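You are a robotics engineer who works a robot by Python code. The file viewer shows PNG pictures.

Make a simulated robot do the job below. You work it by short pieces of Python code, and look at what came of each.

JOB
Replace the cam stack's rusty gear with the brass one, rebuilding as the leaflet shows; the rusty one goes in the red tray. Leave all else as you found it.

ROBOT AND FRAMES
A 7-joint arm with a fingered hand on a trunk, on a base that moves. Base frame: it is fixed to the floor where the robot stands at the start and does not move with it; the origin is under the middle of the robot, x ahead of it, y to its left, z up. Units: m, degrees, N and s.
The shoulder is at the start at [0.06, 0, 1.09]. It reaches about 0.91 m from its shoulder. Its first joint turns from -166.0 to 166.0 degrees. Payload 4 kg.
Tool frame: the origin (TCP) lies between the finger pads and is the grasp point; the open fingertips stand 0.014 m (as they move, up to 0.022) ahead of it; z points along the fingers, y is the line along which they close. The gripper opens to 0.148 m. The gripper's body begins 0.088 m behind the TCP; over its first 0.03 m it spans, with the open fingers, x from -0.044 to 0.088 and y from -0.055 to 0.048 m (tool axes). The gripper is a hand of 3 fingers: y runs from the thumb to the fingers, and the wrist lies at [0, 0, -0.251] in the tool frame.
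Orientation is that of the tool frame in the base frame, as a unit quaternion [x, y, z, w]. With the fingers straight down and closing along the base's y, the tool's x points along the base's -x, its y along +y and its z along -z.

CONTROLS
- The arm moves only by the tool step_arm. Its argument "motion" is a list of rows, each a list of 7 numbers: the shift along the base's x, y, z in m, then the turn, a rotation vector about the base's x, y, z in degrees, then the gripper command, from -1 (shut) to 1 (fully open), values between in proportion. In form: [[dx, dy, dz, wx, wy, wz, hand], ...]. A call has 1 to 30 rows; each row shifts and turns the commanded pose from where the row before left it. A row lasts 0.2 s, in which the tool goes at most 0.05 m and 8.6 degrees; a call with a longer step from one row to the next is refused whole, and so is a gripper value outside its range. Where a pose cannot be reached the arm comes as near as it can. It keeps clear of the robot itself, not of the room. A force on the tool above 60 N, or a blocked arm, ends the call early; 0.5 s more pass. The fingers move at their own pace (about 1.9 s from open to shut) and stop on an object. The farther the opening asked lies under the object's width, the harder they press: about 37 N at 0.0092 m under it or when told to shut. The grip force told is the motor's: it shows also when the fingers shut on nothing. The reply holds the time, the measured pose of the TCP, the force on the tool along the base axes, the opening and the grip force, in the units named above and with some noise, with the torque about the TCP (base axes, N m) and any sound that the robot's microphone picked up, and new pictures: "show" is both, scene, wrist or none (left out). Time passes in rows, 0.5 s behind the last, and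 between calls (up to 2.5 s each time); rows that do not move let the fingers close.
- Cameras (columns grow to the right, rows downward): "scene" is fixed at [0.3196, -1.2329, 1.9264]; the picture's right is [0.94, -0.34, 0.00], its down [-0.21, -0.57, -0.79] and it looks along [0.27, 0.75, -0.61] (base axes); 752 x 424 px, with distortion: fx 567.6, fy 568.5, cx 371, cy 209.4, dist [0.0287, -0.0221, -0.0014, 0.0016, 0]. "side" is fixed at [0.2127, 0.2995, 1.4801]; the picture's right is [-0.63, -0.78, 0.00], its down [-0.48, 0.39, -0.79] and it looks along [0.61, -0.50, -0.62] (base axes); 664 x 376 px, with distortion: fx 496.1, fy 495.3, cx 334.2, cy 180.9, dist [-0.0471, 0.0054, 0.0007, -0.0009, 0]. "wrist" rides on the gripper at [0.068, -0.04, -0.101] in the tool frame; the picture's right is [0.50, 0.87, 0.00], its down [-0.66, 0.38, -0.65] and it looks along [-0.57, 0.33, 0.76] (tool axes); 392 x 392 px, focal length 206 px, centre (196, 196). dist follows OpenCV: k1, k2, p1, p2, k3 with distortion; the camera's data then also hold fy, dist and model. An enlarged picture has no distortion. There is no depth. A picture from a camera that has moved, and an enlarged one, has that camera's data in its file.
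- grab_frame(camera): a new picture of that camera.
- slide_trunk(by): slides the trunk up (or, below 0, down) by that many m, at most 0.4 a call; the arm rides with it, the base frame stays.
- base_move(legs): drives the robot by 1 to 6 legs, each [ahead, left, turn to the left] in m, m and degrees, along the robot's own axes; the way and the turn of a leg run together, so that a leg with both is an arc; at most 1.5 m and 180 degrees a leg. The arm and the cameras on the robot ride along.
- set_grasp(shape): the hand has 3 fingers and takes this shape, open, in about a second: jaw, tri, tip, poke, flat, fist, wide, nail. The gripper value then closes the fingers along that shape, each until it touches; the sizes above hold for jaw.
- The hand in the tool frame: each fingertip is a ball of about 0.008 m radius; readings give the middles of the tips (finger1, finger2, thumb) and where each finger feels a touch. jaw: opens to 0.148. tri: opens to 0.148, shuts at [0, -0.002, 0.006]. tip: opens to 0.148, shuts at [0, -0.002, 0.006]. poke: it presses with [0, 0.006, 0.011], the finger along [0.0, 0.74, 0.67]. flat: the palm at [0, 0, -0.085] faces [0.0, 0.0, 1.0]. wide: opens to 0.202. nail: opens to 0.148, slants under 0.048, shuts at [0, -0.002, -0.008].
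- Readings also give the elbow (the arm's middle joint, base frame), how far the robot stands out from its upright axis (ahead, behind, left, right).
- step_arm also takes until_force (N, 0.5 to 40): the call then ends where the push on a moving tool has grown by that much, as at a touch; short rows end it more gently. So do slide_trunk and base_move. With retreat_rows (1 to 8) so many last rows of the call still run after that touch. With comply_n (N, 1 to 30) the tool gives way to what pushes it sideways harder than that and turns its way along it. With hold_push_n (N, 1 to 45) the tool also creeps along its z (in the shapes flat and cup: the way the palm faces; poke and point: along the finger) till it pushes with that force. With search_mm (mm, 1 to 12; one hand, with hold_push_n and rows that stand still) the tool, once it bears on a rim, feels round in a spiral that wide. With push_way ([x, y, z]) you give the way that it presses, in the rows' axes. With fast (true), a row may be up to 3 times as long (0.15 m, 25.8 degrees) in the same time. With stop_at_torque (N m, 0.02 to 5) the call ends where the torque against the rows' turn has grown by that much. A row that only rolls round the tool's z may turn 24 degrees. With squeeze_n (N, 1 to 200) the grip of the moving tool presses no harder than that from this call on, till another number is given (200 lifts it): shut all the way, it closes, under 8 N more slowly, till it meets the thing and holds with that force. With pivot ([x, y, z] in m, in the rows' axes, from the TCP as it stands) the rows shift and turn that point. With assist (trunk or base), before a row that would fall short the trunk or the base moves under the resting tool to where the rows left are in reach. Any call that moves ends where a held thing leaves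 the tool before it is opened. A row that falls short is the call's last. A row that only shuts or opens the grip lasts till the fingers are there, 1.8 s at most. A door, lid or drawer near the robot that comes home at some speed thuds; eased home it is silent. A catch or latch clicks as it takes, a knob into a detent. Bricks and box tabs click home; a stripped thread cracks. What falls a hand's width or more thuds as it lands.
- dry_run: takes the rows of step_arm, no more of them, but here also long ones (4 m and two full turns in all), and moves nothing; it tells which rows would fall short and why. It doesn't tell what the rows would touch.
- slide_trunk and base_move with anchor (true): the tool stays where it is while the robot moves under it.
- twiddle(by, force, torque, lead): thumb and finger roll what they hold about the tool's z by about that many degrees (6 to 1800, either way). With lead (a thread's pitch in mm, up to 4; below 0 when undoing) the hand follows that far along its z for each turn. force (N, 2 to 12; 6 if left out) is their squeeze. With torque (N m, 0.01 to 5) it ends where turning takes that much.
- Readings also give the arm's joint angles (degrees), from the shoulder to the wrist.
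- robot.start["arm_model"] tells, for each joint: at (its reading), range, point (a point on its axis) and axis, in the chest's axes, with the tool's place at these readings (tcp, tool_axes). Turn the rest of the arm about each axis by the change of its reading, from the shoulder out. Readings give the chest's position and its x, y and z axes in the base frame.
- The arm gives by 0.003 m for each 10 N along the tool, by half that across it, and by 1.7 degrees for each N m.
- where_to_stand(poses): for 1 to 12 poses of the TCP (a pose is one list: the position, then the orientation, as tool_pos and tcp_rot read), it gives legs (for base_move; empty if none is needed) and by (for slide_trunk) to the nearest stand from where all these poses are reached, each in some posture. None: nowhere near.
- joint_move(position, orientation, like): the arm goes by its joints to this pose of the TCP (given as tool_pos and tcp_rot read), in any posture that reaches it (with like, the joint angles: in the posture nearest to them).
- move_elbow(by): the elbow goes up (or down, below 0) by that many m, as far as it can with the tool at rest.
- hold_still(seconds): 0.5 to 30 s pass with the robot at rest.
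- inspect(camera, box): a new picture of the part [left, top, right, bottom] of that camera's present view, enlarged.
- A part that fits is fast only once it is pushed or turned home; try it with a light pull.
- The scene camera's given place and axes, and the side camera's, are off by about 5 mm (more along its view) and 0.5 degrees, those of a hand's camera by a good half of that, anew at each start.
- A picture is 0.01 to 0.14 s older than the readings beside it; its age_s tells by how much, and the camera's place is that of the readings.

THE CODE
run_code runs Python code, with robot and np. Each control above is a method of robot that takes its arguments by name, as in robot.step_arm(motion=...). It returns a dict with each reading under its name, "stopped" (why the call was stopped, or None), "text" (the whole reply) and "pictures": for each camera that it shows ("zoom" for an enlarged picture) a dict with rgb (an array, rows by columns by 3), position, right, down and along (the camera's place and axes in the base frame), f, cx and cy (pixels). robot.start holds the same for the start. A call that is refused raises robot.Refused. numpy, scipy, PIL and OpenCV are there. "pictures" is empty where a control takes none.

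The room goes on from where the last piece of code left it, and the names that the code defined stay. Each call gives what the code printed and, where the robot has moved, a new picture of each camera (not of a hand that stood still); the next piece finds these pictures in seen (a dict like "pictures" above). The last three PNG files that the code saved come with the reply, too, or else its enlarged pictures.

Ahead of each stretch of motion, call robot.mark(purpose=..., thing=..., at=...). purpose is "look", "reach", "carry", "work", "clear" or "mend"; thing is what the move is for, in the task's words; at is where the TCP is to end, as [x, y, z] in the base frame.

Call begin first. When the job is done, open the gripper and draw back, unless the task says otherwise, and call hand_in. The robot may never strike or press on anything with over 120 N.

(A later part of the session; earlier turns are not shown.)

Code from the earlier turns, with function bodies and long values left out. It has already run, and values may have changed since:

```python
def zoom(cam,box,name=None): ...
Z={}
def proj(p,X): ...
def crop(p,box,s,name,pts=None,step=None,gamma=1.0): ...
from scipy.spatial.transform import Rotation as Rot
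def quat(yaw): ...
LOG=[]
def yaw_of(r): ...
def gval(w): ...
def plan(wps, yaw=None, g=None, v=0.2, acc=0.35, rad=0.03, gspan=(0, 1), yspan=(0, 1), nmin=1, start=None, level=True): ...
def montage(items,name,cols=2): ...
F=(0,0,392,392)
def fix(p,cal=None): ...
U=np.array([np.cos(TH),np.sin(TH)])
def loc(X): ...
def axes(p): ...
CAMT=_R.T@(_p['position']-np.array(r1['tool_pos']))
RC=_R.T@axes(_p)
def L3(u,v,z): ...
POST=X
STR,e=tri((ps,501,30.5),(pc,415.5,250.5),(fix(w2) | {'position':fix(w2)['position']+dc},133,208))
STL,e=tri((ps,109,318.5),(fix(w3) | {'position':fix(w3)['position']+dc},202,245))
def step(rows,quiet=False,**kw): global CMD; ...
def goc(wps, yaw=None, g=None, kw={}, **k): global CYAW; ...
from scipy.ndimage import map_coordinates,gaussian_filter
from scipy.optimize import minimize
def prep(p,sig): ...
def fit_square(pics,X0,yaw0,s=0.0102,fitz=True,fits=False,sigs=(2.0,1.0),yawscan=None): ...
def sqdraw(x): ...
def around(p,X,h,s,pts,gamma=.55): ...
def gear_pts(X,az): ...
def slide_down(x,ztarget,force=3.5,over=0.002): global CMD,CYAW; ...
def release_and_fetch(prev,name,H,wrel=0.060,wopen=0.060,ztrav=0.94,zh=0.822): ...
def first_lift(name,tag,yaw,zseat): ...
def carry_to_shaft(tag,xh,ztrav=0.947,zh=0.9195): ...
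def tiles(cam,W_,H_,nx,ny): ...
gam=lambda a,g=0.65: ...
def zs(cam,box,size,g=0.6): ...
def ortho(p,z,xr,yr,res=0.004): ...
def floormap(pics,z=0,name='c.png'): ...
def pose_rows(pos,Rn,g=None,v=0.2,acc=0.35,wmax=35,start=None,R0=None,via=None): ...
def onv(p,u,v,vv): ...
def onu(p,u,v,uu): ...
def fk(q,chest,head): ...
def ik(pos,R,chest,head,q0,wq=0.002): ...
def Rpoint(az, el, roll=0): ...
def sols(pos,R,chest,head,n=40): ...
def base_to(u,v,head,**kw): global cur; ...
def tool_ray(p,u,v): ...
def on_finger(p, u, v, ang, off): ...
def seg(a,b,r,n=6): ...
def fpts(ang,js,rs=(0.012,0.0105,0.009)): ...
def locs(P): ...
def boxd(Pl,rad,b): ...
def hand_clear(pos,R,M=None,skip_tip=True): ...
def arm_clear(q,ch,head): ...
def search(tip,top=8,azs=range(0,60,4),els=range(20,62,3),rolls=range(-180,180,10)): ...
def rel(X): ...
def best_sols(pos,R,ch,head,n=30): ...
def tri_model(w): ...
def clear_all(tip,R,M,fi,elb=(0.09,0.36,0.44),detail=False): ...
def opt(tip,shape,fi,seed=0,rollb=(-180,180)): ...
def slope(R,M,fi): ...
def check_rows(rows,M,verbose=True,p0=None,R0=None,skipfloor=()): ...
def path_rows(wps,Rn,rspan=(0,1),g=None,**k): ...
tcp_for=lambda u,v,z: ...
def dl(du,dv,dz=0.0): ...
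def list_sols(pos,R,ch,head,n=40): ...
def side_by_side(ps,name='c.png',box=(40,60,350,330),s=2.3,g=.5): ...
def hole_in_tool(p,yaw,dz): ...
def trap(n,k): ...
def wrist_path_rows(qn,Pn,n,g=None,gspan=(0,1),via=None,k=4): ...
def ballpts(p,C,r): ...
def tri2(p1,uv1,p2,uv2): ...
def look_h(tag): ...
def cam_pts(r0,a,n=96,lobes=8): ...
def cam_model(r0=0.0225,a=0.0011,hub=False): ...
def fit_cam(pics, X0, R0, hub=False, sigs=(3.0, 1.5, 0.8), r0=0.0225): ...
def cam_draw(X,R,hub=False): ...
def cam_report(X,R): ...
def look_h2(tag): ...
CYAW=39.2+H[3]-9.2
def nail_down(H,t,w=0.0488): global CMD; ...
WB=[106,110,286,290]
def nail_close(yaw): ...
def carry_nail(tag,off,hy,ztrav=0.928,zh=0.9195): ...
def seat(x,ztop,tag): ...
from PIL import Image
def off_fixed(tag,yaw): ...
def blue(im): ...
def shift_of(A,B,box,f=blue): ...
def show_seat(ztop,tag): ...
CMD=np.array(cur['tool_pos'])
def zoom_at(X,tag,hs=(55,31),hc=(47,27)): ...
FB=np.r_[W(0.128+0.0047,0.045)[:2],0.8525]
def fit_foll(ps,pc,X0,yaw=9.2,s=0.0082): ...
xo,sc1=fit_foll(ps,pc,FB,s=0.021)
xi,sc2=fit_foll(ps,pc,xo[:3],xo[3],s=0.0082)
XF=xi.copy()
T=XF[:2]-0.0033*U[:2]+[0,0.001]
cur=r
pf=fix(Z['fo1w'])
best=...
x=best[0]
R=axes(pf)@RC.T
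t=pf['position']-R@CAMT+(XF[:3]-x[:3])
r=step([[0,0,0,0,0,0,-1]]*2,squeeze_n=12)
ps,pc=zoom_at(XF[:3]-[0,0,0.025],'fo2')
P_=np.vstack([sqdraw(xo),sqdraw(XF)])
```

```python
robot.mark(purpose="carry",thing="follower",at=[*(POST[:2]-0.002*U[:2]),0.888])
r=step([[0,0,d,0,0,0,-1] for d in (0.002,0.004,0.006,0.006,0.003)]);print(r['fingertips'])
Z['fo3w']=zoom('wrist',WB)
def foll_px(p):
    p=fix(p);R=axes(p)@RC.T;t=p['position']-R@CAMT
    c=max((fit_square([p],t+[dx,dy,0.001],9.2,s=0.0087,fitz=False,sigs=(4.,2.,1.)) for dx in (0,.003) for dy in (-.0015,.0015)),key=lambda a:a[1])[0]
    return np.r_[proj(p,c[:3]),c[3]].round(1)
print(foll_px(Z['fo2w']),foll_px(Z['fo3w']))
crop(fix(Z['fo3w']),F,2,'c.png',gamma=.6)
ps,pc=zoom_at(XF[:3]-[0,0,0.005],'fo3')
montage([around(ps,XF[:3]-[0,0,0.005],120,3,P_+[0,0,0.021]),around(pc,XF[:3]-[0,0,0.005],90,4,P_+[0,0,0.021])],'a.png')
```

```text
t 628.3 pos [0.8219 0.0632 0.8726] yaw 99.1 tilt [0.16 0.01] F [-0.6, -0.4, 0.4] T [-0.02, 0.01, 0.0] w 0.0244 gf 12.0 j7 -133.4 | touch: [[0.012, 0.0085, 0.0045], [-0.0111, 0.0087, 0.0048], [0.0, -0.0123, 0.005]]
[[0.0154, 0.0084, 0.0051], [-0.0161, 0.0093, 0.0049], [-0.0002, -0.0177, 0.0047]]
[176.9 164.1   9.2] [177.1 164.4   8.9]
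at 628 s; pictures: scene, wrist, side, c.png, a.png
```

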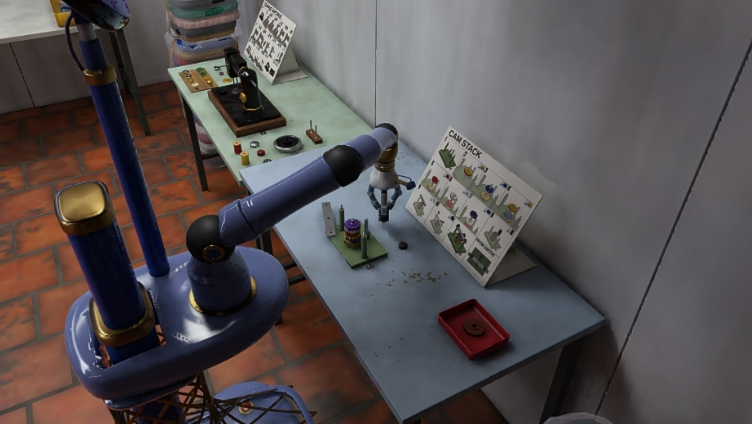

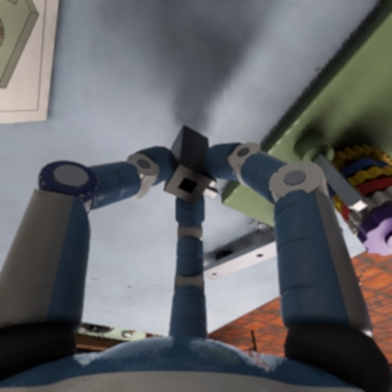

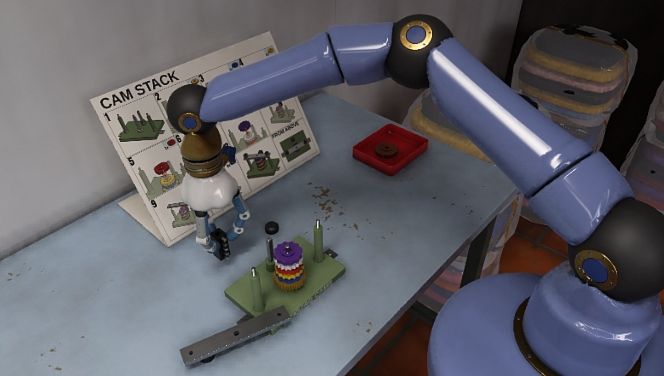

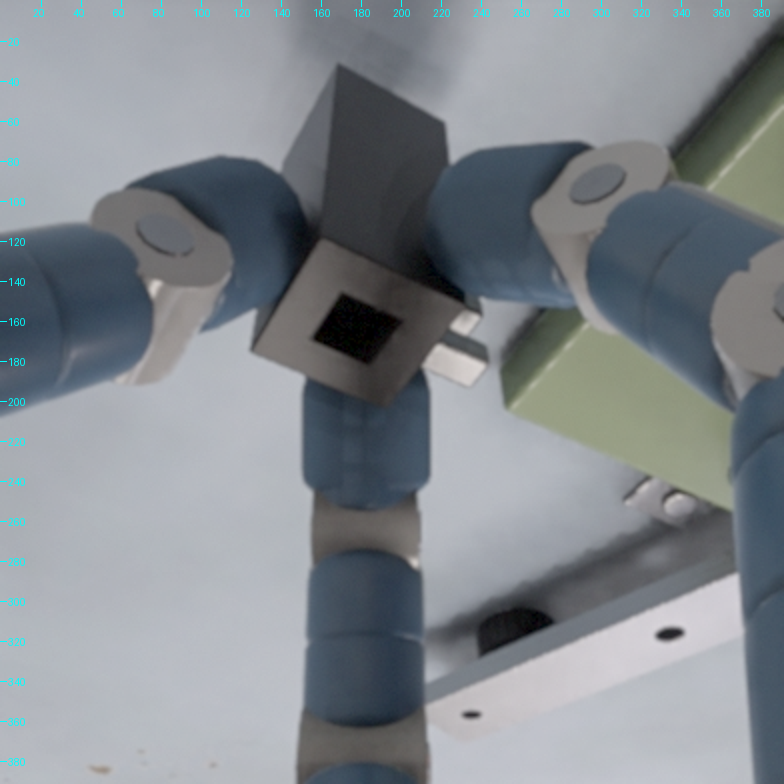

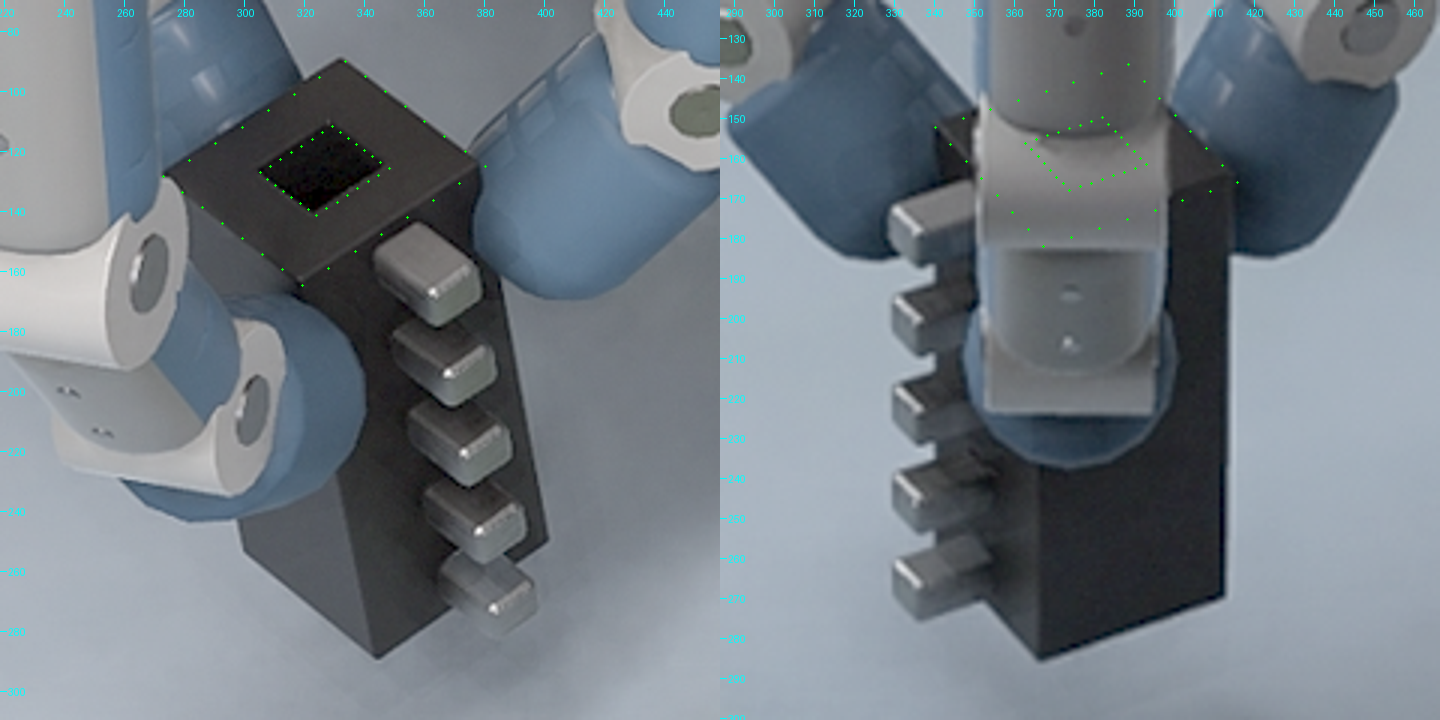

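```python
ps,pc=zoom_at(POST-[0,0,0.01],'po0')
xp,sp=fit_foll(ps,pc,POST,s=0.0075);print(xp,sp,loc(xp[:3]))
montage([around(ps,POST,45,8,sqdraw(xp)),around(pc,POST,36,10,sqdraw(xp))],'b.png')
d=POST[:2]-(XF[:2]+[-0.0003,-0.0003]);T=CMD[:2]+d;zh=CMD[2]+(0.945-0.8726)
r=goc([[CMD[0],CMD[1],zh+0.008],[*T,zh+0.008],[*T,zh]],rad=0.02,v=0.11,acc=0.2);print(r['fingertips'])
print(foll_px(zoom('wrist',WB)))
ps,pc=zoom_at(np.r_[POST[:2],0.915],'fo4')
P_=np.vstack([sqdraw(np.r_[POST[:2],z_,9.2,0.0216]) for z_ in (0.893,0.9456)]+[sqdraw(np.r_[POST[:2],0.9456,9.2,0.0087])])
montage([around(ps,np.r_[POST[:2],0.915],160,2.25,P_),around(pc,np.r_[POST[:2],0.915],90,4,P_)],'a.png')
```

```text
[0.7458 0.0061 0.8868 8.7693 0.0065] 3.430511474609375 [0.0459 0.0002 0.8868]
t 631.1 pos [0.7436 0.0064 0.9446] yaw 99.1 tilt [0.16 0.01] F [0.1, 0.2, -1.4] T [0.01, 0.05, 0.01] w 0.0224 gf 12.3 j7 -128.4 | touch: [[0.0106, 0.0093, 0.006], [-0.0117, 0.01, 0.0063], [0.0006, -0.0119, 0.0053]]
[[0.0161, 0.0103, 0.0063], [-0.0164, 0.0097, 0.0049], [-0.0001, -0.017, 0.0049]]
[179.8 164.1   9.5]
Traceback (most recent call last):
  File "code208", line 9, in <module>
    montage([around(ps,np.r_[POST[:2],0.915],160,2.25,P_),around(pc,np.r_[POST[:2],0.915],90,4,P_)],'a.png')
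    ~~~~~~~^^^^^^^^^^^^^^^^^^^^^^^^^^^^^^^^^^^^^^^^^^^^^^^^^^^^^^^^^^^^^^^^^^^^^^^^^^^^^^^^^^^^^^^^^^^^^^^^^
  File "code16", line 7, in montage
    crop(*it[:3],'_t.png',**(it[3] if len(it)>3 else {}));ims.append(Image.open('_t.png').copy())
    ~~~~^^^^^^^^^^^^^^^^^^^^^^^^^^^^^^^^^^^^^^^^^^^^^^^^^
  File "code6", line 29, in crop
    im=Image.fromarray(a).crop(box).resize(((box[2]-box[0])*s,(box[3]-box[1])*s),Image.BICUBIC)
TypeError: 'float' object cannot be interpreted as an integer
at 631 s; pictures: scene, wrist, side, b.png
```

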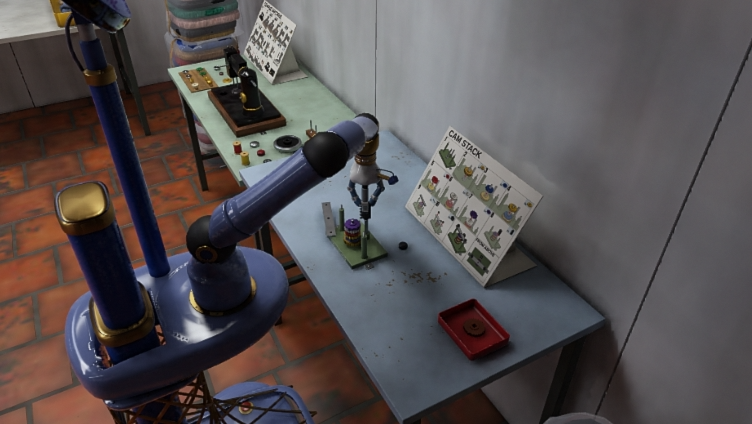

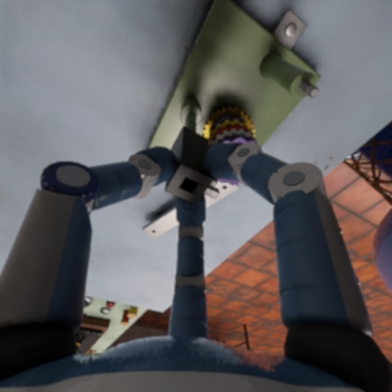

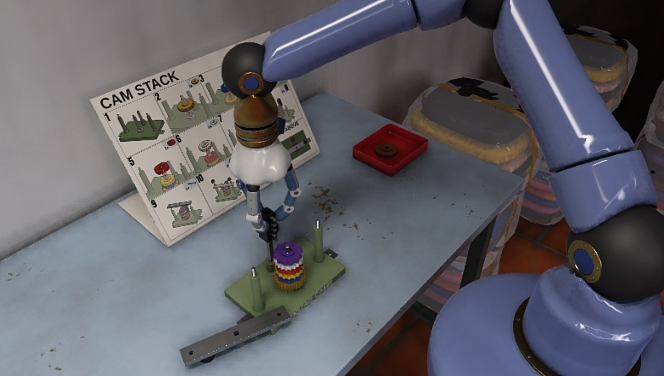

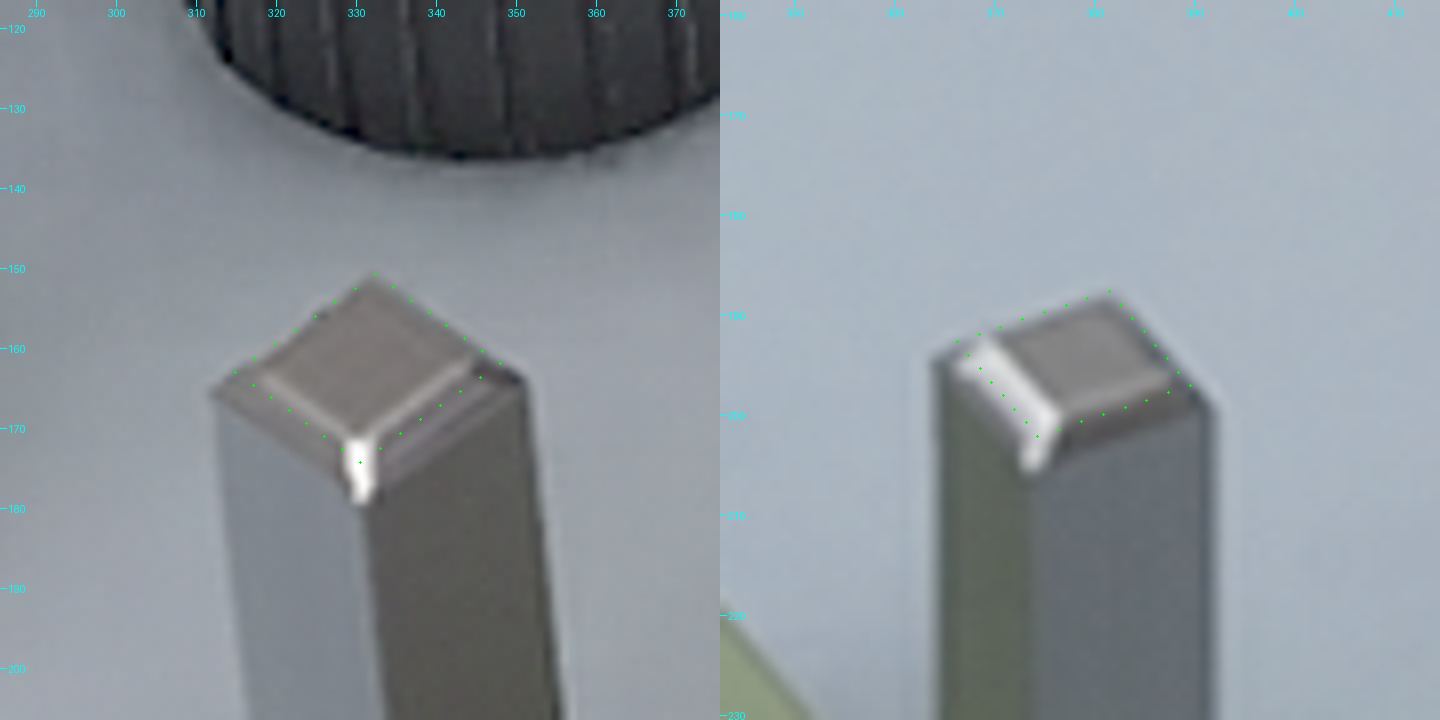

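```python
montage([around(ps,np.r_[POST[:2],0.915],120,3,P_),around(pc,np.r_[POST[:2],0.915],90,4,P_)],'a.png')
Z['fo4w']=zoom('wrist',[106,70,286,250]);pw=fix(Z['fo4w']);crop(pw,F,2,'c.png',gamma=.5)
```

```text
at 631 s; pictures: a.png, c.png
```

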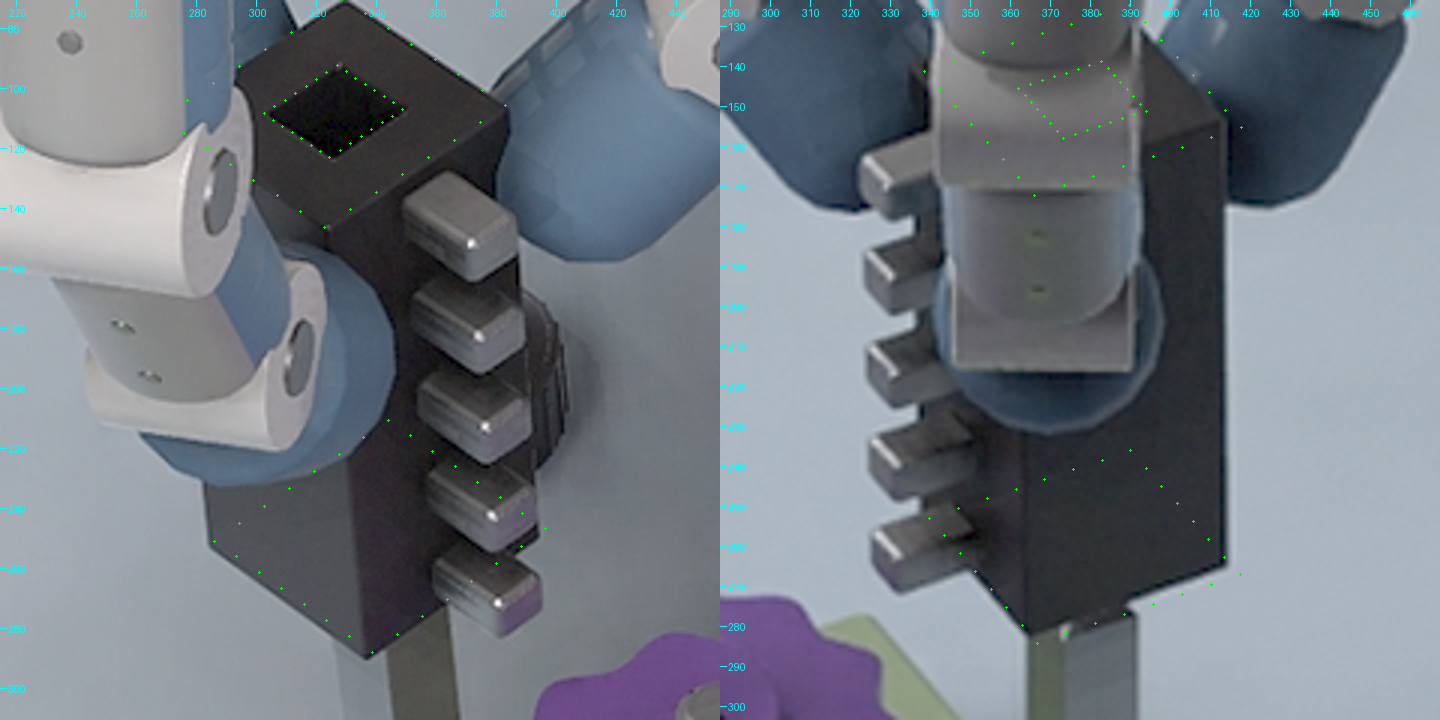

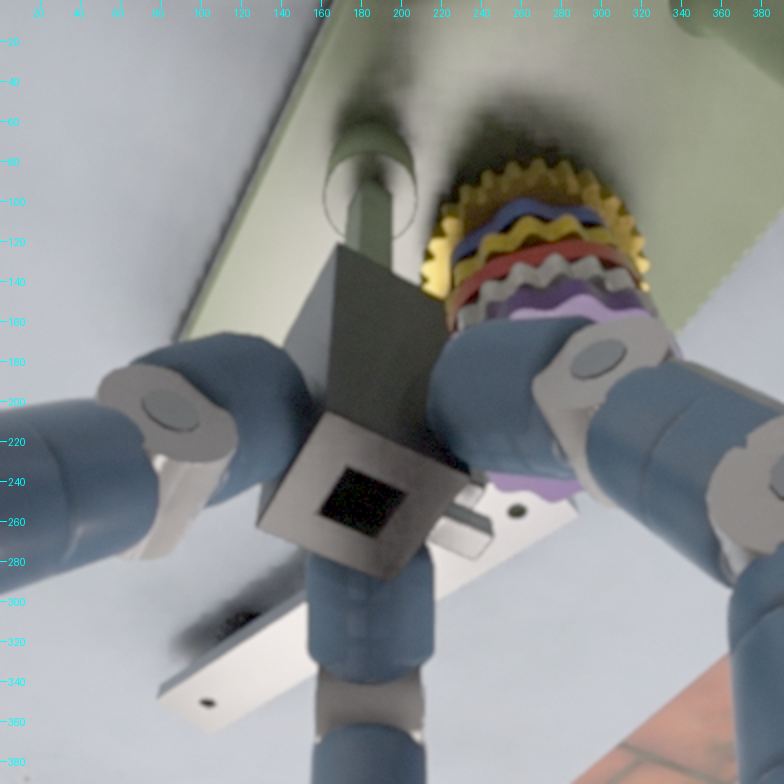

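```python
from scipy.optimize import least_squares
obs=[(ps,(-1,1),(337,290)),(ps,(1,1),(283.7,253)),(ps,(-1,-1),(394,249)),(pc,(-1,-1),(364.7,282.3)),(pc,(1,-1),(414,265))]
def corner(x,su,sv):
    th=np.radians(x[3]);e=np.array([np.cos(th),np.sin(th),0]);f=np.array([-e[1],e[0],0]);return x[:3]+(su*e+sv*f)*x[4]/2
def res(x): return np.concatenate([proj(p,corner(x,*s))-np.array(uv) for p,s,uv in obs])
o=least_squares(res,np.r_[POST[:2],0.893,9.2,0.0213],x_scale=[1e-3,1e-3,1e-3,1,1e-3]);print(o.x,o.fun.round(1),loc(o.x[:3]),loc(xp[:3]))
# same procedure on the table pose as a check
ps0,pc0=fix(Z['fo0s']),fix(Z['fo0c'])
obs_=obs;obs=[(ps0,(-1,1),(348.5,290)),(ps0,(1,1),(305,254.5)),(ps0,(-1,-1),(405,250.5)),(pc0,(-1,-1),(364.3,297)),(pc0,(1,-1),(411,281.7))]
o0=least_squares(res,np.r_[XF[:2],0.8,9.2,0.0213],x_scale=[1e-3,1e-3,1e-3,1,1e-3]);print(o0.x,o0.fun.round(1),XF)
xt=max((fit_square([ps],np.r_[POST[:2],0.946]+[dx,dy,0],9.2,s=0.0087,fitz=False,sigs=(3.0,1.0)) for dx in (-.001,.001) for dy in (-.001,.001)),key=lambda a:a[1])[0];print('top',loc(xt[:3]),xt[3])
```

```text
[0.7454 0.0072 0.8934 9.5573 0.0215] [-0.3  0.1  0.5  0.3  0.  -0.2 -0.3 -0.2  0.6 -0.1] [0.0457 0.0013 0.8934] [0.0459 0.0002 0.8868]
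[0.8236 0.0622 0.7995 8.5777 0.0215] [ 0.1  0.2  0.2 -0.3  0.1  0.6  0.4 -0.1  0.2 -0.6] [0.8236 0.0622 0.8526 9.1103 0.0087]
top [0.0455 0.0002 0.946 ] 8.984635420029953
at 631 s; pictures: none, as the robot has not moved
```

```python
d=dl(0.0003,-0.0009,0)
rows=[[d[0]*.6,d[1]*.6,-0.002,0,0,0,-1],[d[0]*.4,d[1]*.4,-0.002,0,0,0,-1],[0,0,-0.003,0,0,0,-1],[0,0,-0.004,0,0,0,-1]]+[[0,0,-0.0049,0,0,0,-1]]*10
r=step(rows,until_force=4.5);print(r['fingertips'])
def show_foll(tag):
    ps,pc=zoom_at(np.r_[POST[:2],0.865],tag)
    P_=np.vstack([sqdraw(np.r_[POST[:2],z_,9.2,0.0216]) for z_ in (0.889,)]+[sqdraw(np.r_[POST[:2],0.889,9.2,0.0087])])
    montage([around(ps,np.r_[POST[:2],0.868],120,3,P_),around(pc,np.r_[POST[:2],0.868],90,4,P_)],'a.png')
show_foll('fo5')
```

```text
t 634.8 pos [0.7459 0.0064 0.8863] yaw 99.1 tilt [ 0. -0.] F [-0.6, 0.3, 2.0] T [0.04, -0.01, -0.02] w 0.0223 gf 12.2 j7 -125.9 STOP stopped in row 14: the force on the tool changed by as much as was asked; the commanded pose now lies on the row's line, as far along as the tool got | touch: [[0.0112, 0.0096, 0.006], [-0.0116, 0.0095, 0.0054], [0.0001, -0.0128, 0.0058]]
[[0.0161, 0.0103, 0.0063], [-0.0156, 0.0102, 0.0055], [-0.0001, -0.017, 0.0049]]
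at 635 s; pictures: scene, wrist, side, a.png
```

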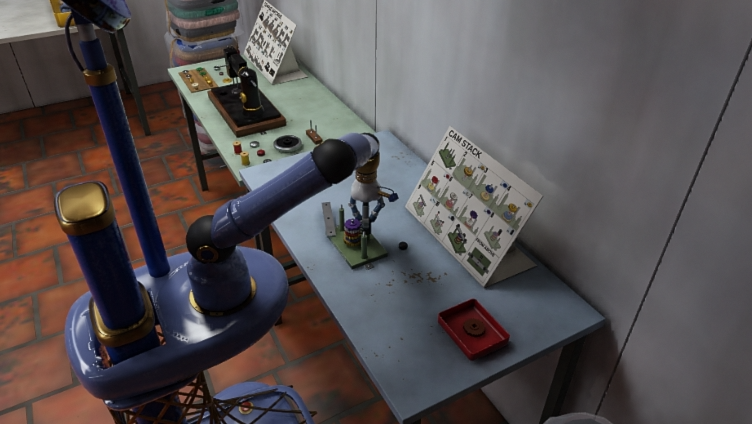

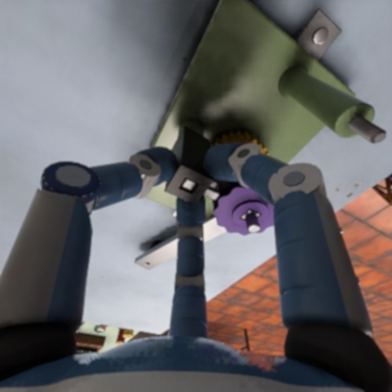

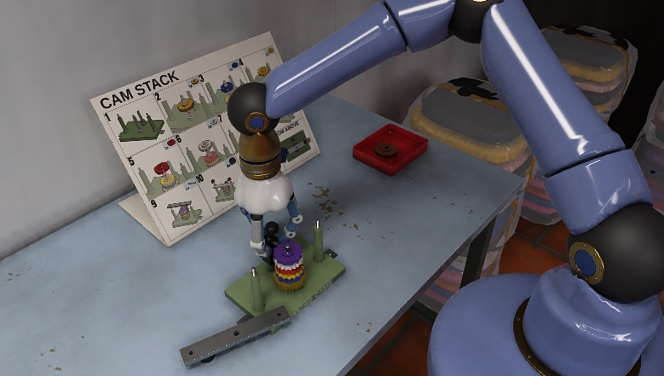

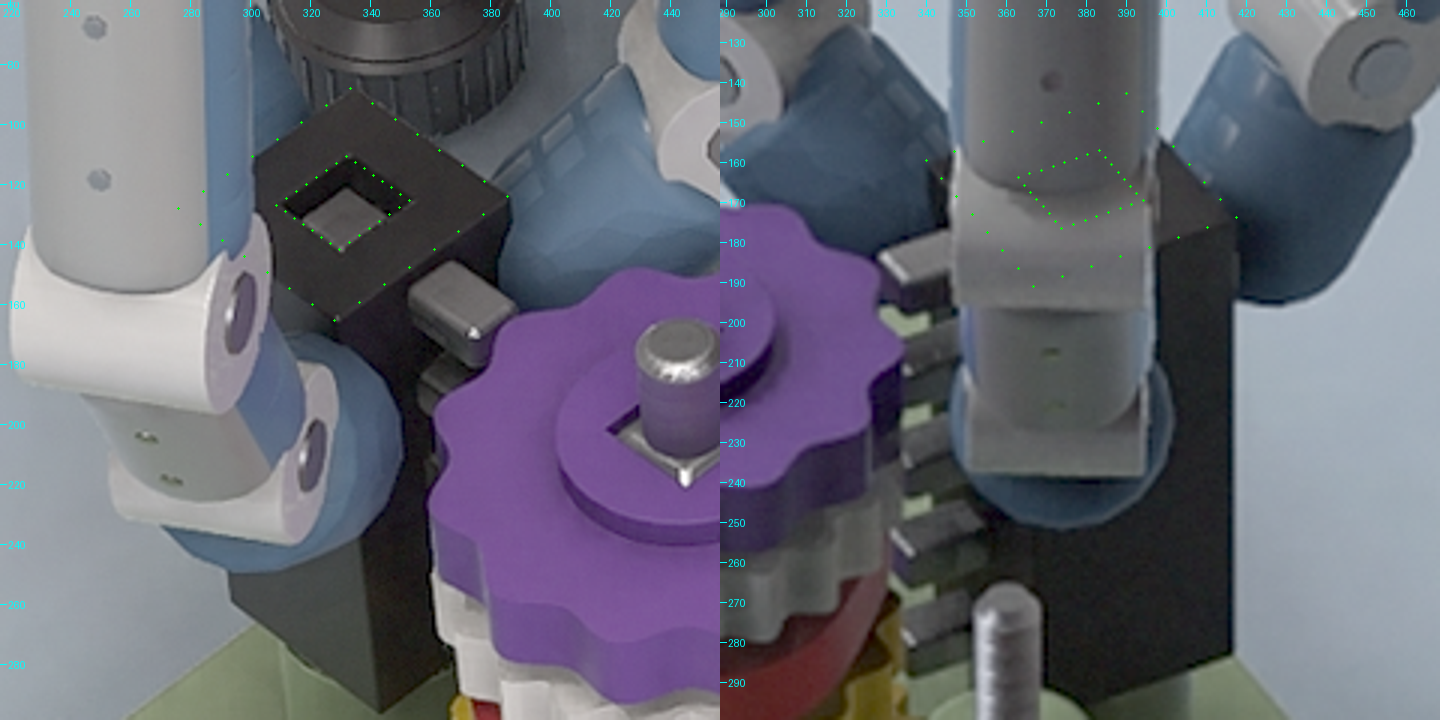

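```python
Z['br0s']=zoom('side',[172,298,300,370]);Z['br0c']=zoom('scene',[284,194,380,248]);ps,pc=fix(Z['br0s']),fix(Z['br0c'])
def bridge_pts(x,L=0.171,Wd=0.0274,dz=0,hole=0.0039,hc=0.0047,n=12,parts='eh'):
    # x: centre of top face, yaw of the short axis, pitch (left end up +), roll (+u side up)
    Rb=Rot.from_euler('z',x[3],degrees=True)*Rot.from_euler('x',x[4],degrees=True)*Rot.from_euler('y',-x[5],degrees=True)
    P=[];N=[]
    if 'e' in parts:
        for s in (-1,1):
            for a in np.linspace(-.95,.95,2*n): P.append([s*Wd/2,a*L/2,dz]);N.append([0,1,0])
            for a in np.linspace(-.8,.8,n): P.append([a*Wd/2,s*L/2,dz]);N.append([1,0,0])
    if 'h' in parts:
        for v_,r_ in ((-0.07215,hole),(0,hc),(0.07215,hole)):
            for a in np.linspace(0,2*np.pi,n,endpoint=False): P.append([r_*np.cos(a),v_+r_*np.sin(a),dz]);N.append([-np.sin(a),np.cos(a),0])
    return x[:3]+Rb.apply(P),Rb.apply(N)
xb=np.r_[L3(-0.0176,0.134,0.823),9.2-20.3,0,0]
P_=bridge_pts(xb)[0]
crop(ps,(0,0,664,376),2,'a.png',gamma=.7,pts=proj(ps,P_));crop(pc,(220,0,520,424),3,'b.png',gamma=.7,pts=proj(pc,P_))
```

```text
at 635 s; pictures: a.png, b.png
```

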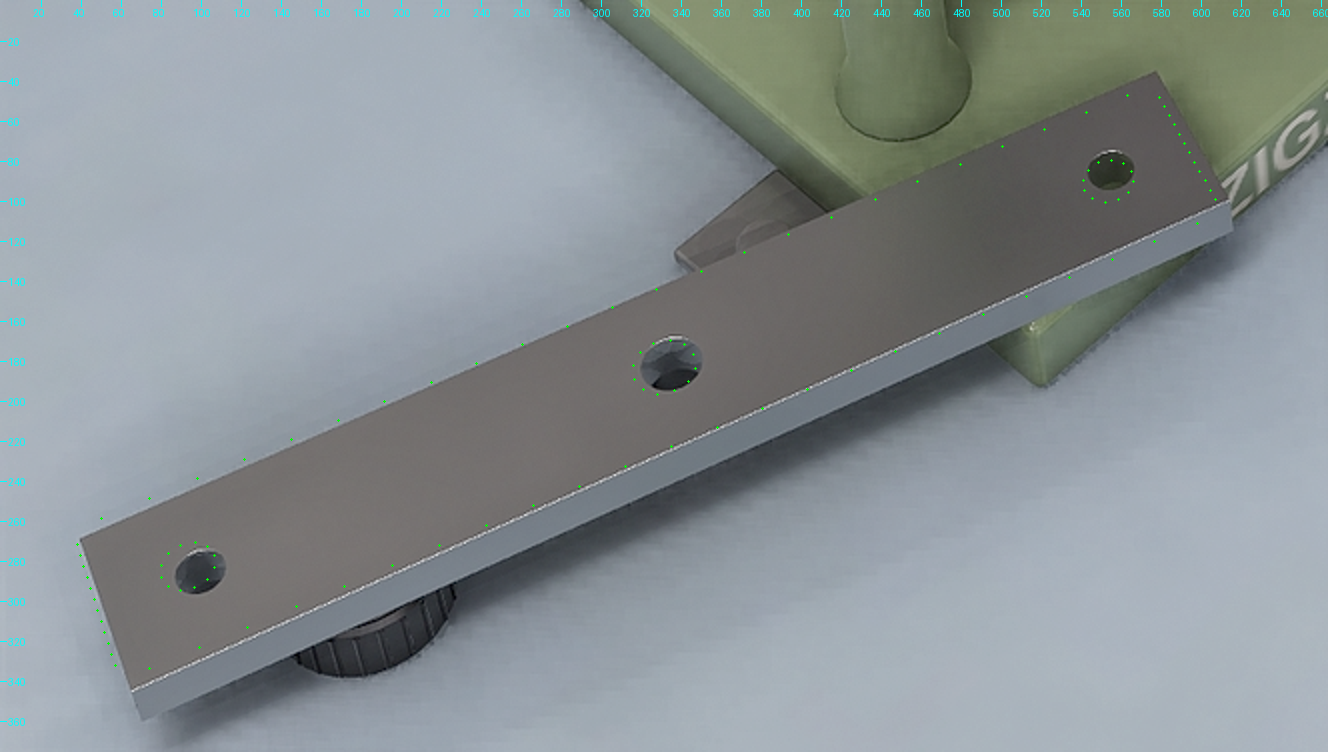

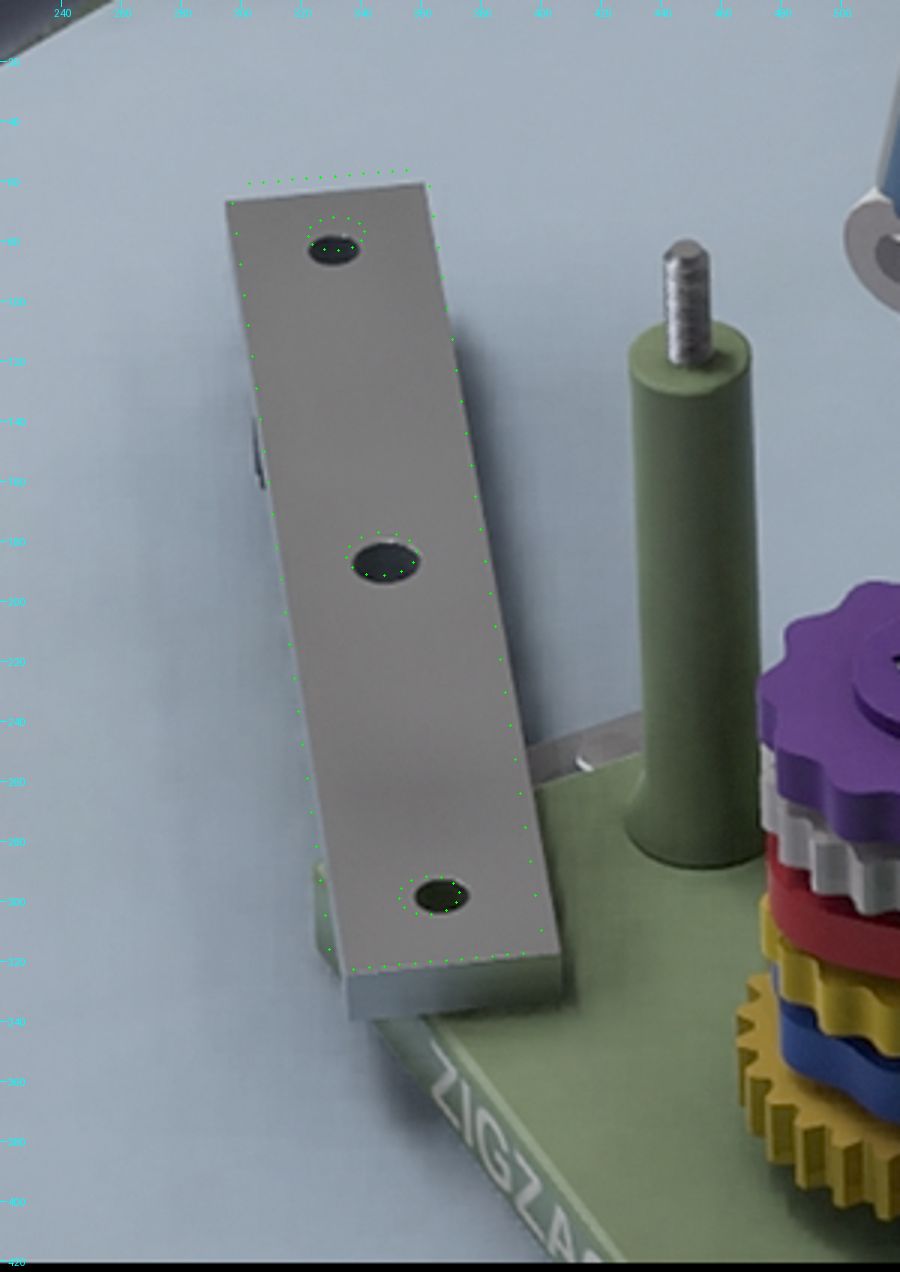

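```python
hs=[(100,284.7),(335.5,181.5),(554.7,84)];hc_=[(330.3,82.3),(347.7,187),(366,298)]
HB=np.array([tri2(ps,a,pc,b)[0] if isinstance(tri2(ps,a,pc,b),tuple) else tri2(ps,a,pc,b) for a,b in zip(hs,hc_)]);print(HB,[loc(h) for h in HB],np.linalg.norm(HB[0]-HB[2]),np.linalg.norm(STL-STR))
def fit_bridge(pics,x0,free=(0,1,2,3,4,5),sigs=(3.,1.5,0.8),parts='eh',mask=None,**k):
    x=np.array(x0,float);sc_=np.array([1e-3,1e-3,1e-3,0.7,0.7,3]);free=list(free)
    for sig in sigs:
        ims=[prep(p,sig) for p in pics]
        def f(y):
            xx=x.copy();xx[free]+=y*sc_[free];P,N=bridge_pts(xx,parts=parts,**k);s=0
            for p,im in zip(pics,ims):
                a=proj(p,P);b=proj(p,P+N*1e-4);t=b-a;t/=np.linalg.norm(t,axis=1)[:,None];nn=np.stack([-t[:,1],t[:,0]],1)*max(sig,1)
                g=np.stack([map_coordinates(c,(a+nn)[:,::-1].T,order=1,mode='nearest')-map_coordinates(c,(a-nn)[:,::-1].T,order=1,mode='nearest') for c in im],1)
                s+=np.sqrt(np.linalg.norm(g,axis=1)+1e-3).mean()
            return -s
        n=len(free);o=minimize(f,np.zeros(n),method='Nelder-Mead',options=dict(initial_simplex=np.vstack([np.zeros(n),np.eye(n)*0.25*sig]),xatol=0.01,fatol=1e-6,maxfev=1500))
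        x[free]+=o.x*sc_[free]
    return x,-o.fun
ax=HB[0]-HB[2]
x0=np.r_[HB.mean(0),np.degrees(np.arctan2(-ax[0],ax[1])),np.degrees(np.arcsin(ax[2]/np.linalg.norm(ax))),0]
xb,sb=fit_bridge([ps,pc],x0);print(x0,xb,sb,loc(xb[:3]))
P_=bridge_pts(xb)[0]
crop(ps,(0,0,664,376),2,'a.png',gamma=.7,pts=proj(ps,P_));crop(pc,(220,0,520,424),3,'b.png',gamma=.7,pts=proj(pc,P_))
```

```text
[[0.6746 0.1975 0.8218]
 [0.6618 0.1268 0.8225]
 [0.6489 0.056  0.8238]] [array([0.0063, 0.2005, 0.8218]), array([-0.0178,  0.1327,  0.8225]), array([-0.0417,  0.0649,  0.8238])] 0.14381635899702563 0.14430492087849492
[  0.6618   0.1267   0.8227 -10.2973  -0.798    0.    ] [  0.6621   0.1269   0.8222 -10.2793  -0.7361   0.6688] 0.7975963354110718 [-0.0174  0.1327  0.8222]
at 635 s; pictures: a.png, b.png
```

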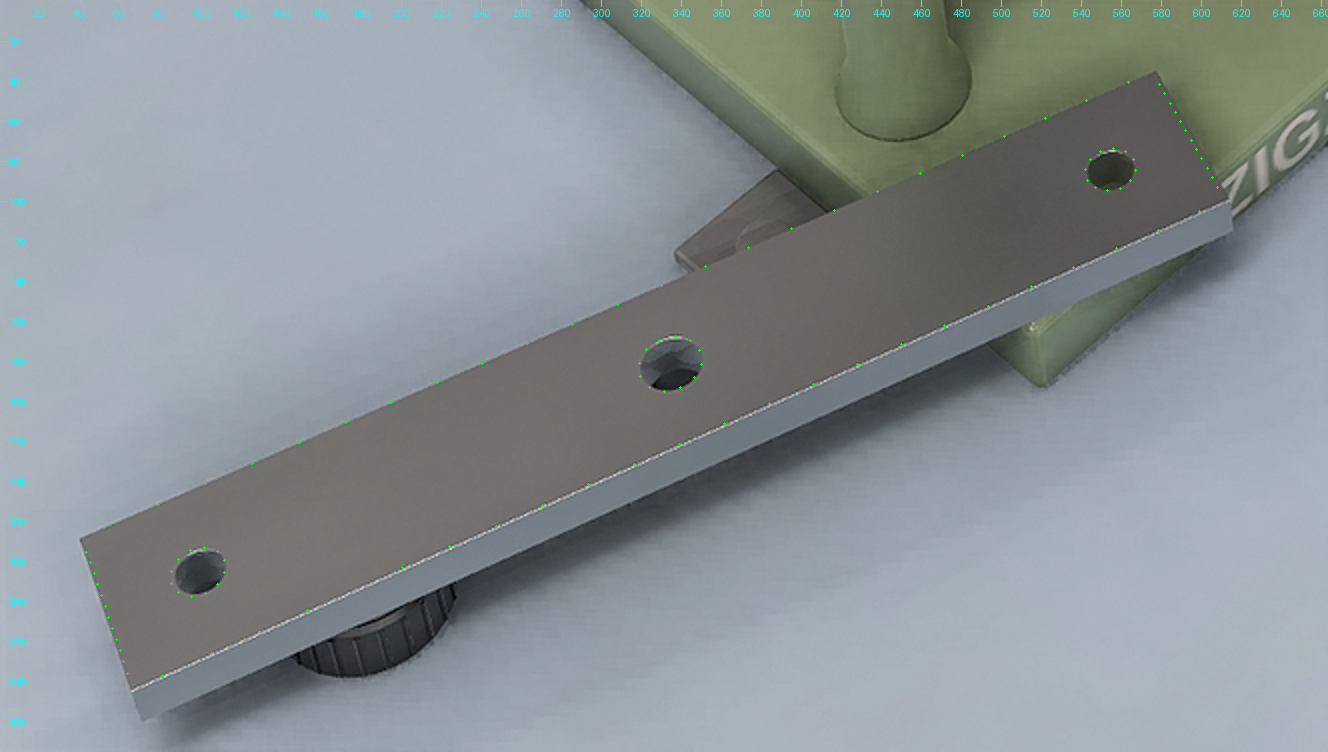

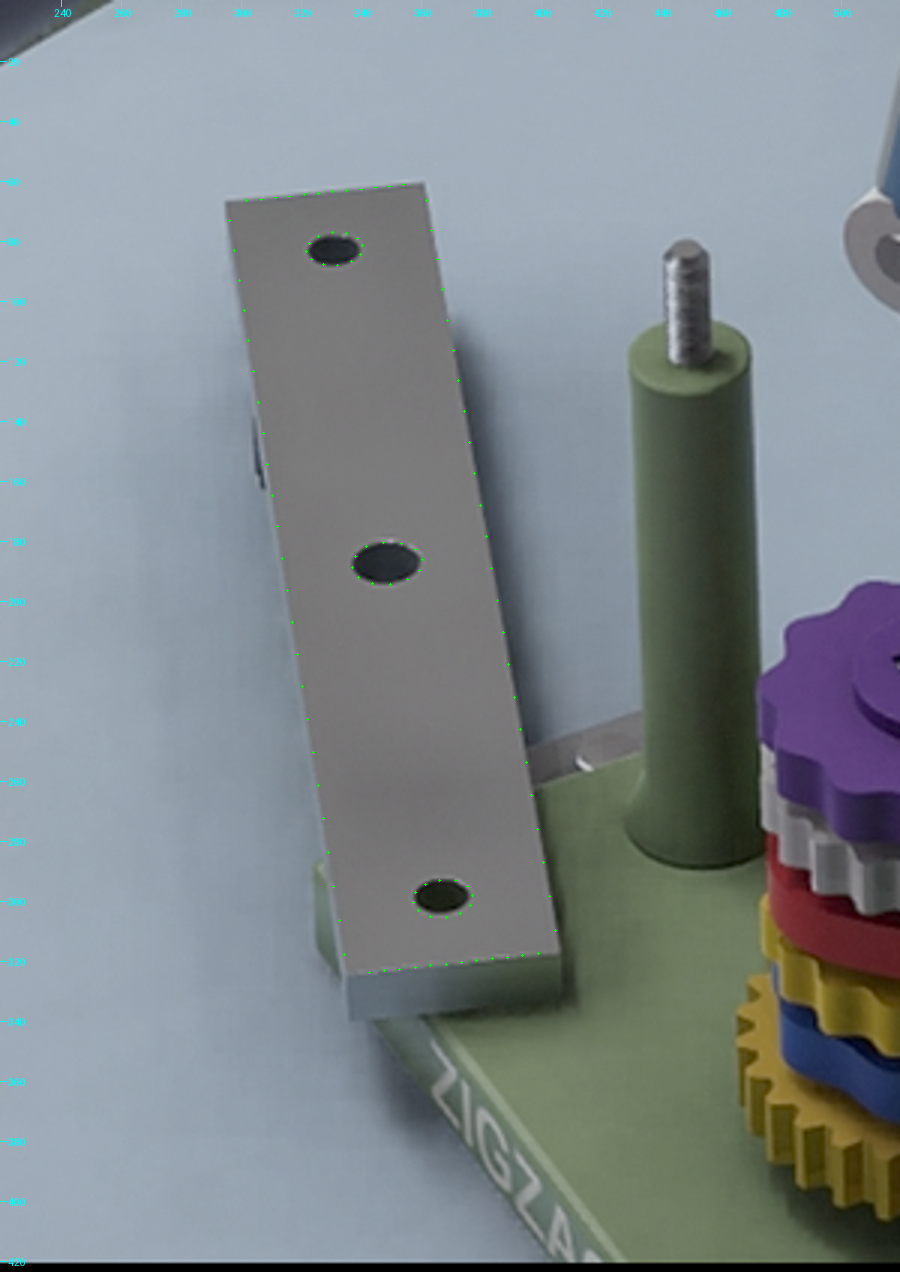

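```python
CR=Rot.from_quat(quat(CYAW))
def gor(wps,Rt=None,g=None,kw={},yspan=(0,1),**k):
    global CR,CYAW
    rows=plan(wps,None,g,start=CMD,**k)
    if Rt is not None:
        rv=(Rt*CR.inv()).as_rotvec(degrees=True);need=int(np.ceil(1.5*np.linalg.norm(rv)/8.0/(yspan[1]-yspan[0])))
        if need>len(rows): rows=plan(wps,None,g,start=CMD,**(k|{'nmin':need}))
        n=len(rows);t=np.clip((np.linspace(0,1,n+1)-yspan[0])/(yspan[1]-yspan[0]),0,1);t=t*t*(3-2*t)
        for i in range(n): rows[i][3:6]=list(rv*(t[i+1]-t[i]))
        CR=Rt;M=CR.as_matrix();CYAW=np.degrees(np.arctan2(-M[0,1],M[1,1]))
    return step(rows,**kw)
Rb=Rot.from_euler('z',xb[3],degrees=True)*Rot.from_euler('x',xb[4],degrees=True)
Rg=Rb*Rot.from_euler('y',-3,degrees=True)*Rot.from_quat(quat(90))
print(Rg.as_matrix().round(3))
Tg=xb[:3]+Rb.apply([0,0,-0.004])-Rg.apply([0,-0.0050,0.0055]);print(Tg)
robot.mark(purpose="clear",thing="follower",at=[CMD[0],CMD[1],0.932])
step([[0,0,0,0,0,0,gval(0.038)]],quiet=True);print('released',cur['width'],cur['wrist_force'],cur.get('touch'))
robot.mark(purpose="reach",thing="bridge",at=list(Tg))
Th=Tg+[-0.001,0.0005,0]
r=gor([[CMD[0],CMD[1],0.936],[Th[0],Th[1],0.936],[Th[0],Th[1],0.846]],Rg,gval(0.070),rad=0.02,gspan=(0.25,0.6),yspan=(0.25,0.65),kw=dict(squeeze_n=200));print(r['fingertips'])
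Z['br1w']=zoom('wrist',[40,40,340,340]);pw=fix(Z['br1w'])
xw,sw=fit_bridge([pw],xb,free=(0,1,3),sigs=(4.,2.,1.))
R=axes(pw)@RC.T;t=pw['position']-R@CAMT+(xb[:3]-xw[:3]);print('true tcp',t,'want',Tg,xw)
crop(pw,F,2,'c.png',gamma=.7,pts=proj(pw,bridge_pts(xw)[0]))
Z['br1s']=zoom('side',[180,200,340,290]);Image.fromarray(Z['br1s']['rgb']).save('a.png')
```

```text
[[-0.178 -0.983  0.049]
 [-0.984  0.178 -0.022]
 [ 0.013 -0.052 -0.999]]
[0.657  0.1278 0.8235]
released 0.0385 [-0.6, 0.0, 0.8] None
t 638.8 pos [0.6571 0.1276 0.8456] yaw 79.6 tilt [ 2.86 -1.64] F [0.3, -0.4, -0.2] T [-0.03, -0.04, 0.02] w 0.0695 gf 0.0 j7 -84.7
[[0.0365, 0.0211, 0.0061], [-0.0367, 0.0207, 0.0059], [-0.0004, -0.0429, 0.0059]]
true tcp [0.657  0.1262 0.8443] want [0.657  0.1278 0.8235] [  0.6612   0.1299   0.8222 -10.4286  -0.7361   0.6688]
at 639 s; pictures: scene, wrist, side, c.png, a.png
```

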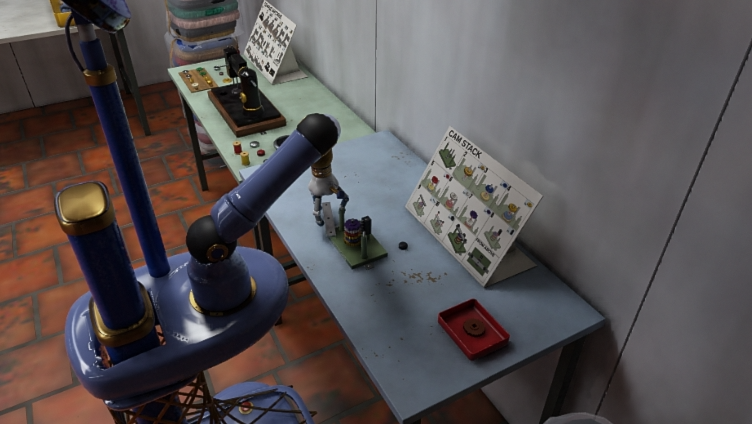

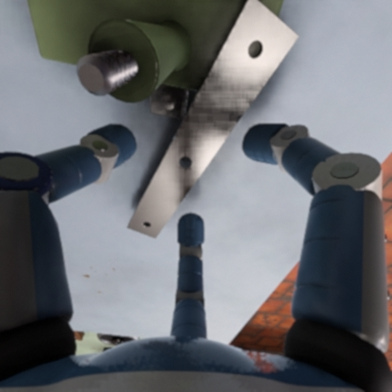

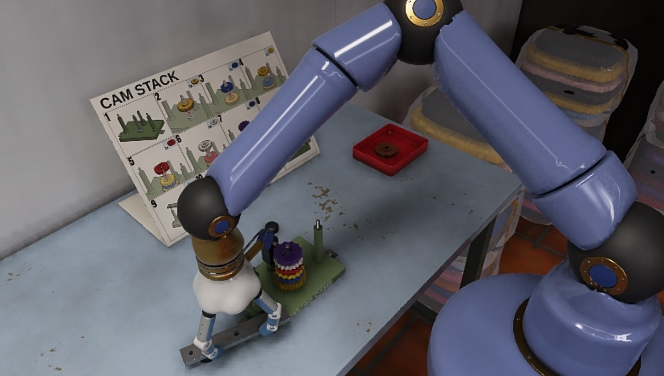

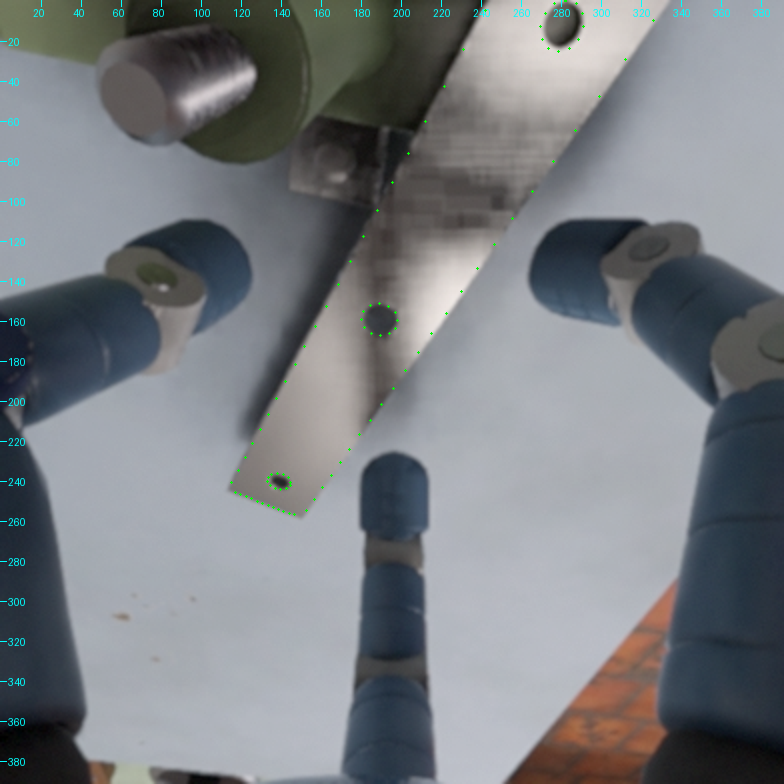

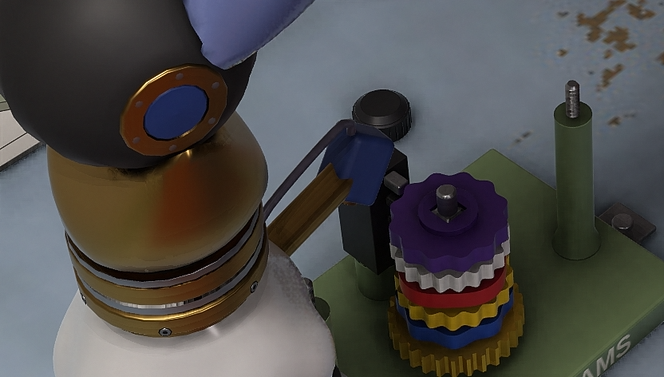

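```python
Z['br1wf']=robot.grab_frame(camera='wrist')['pictures']['wrist'];pwf=fix(Z['br1wf'])
for p_ in (pw,pwf):
    x_,s_=fit_bridge([p_],xw,free=(0,1,2,3),sigs=(2.,1.));R=axes(p_)@RC.T;t_=p_['position']-R@CAMT+(xb[:3]-x_[:3]);print(t_,x_,s_)
print(CMD,cur['tool_pos'])
cam_=Tg+Rg.apply(CAMT);print('cam at grip',cam_,'stud',STL,cam_-STL)
ps,pc=zoom_at(np.r_[Tg[:2],0.87],'br1',hs=(90,51),hc=(80,45));Image.fromarray(gam(pc['rgb'],.7) if False else pc['rgb']).resize((1504,848)).save('a.png')
```

```text
[0.657  0.1263 0.844 ] [  0.6612   0.1297   0.8225 -10.412   -0.7361   0.6688] 0.35363510251045227
[0.6567 0.1269 0.8433] [  0.6615   0.1291   0.8232 -10.4016  -0.7361   0.6688] 0.4208284020423889
[0.656  0.1283 0.846 ] [0.6571, 0.1276, 0.8456]
cam at grip [0.6738 0.0594 0.925 ] stud [0.6889 0.0699 0.9095] [-0.015  -0.0105  0.0155]
at 639 s; pictures: a.png
```

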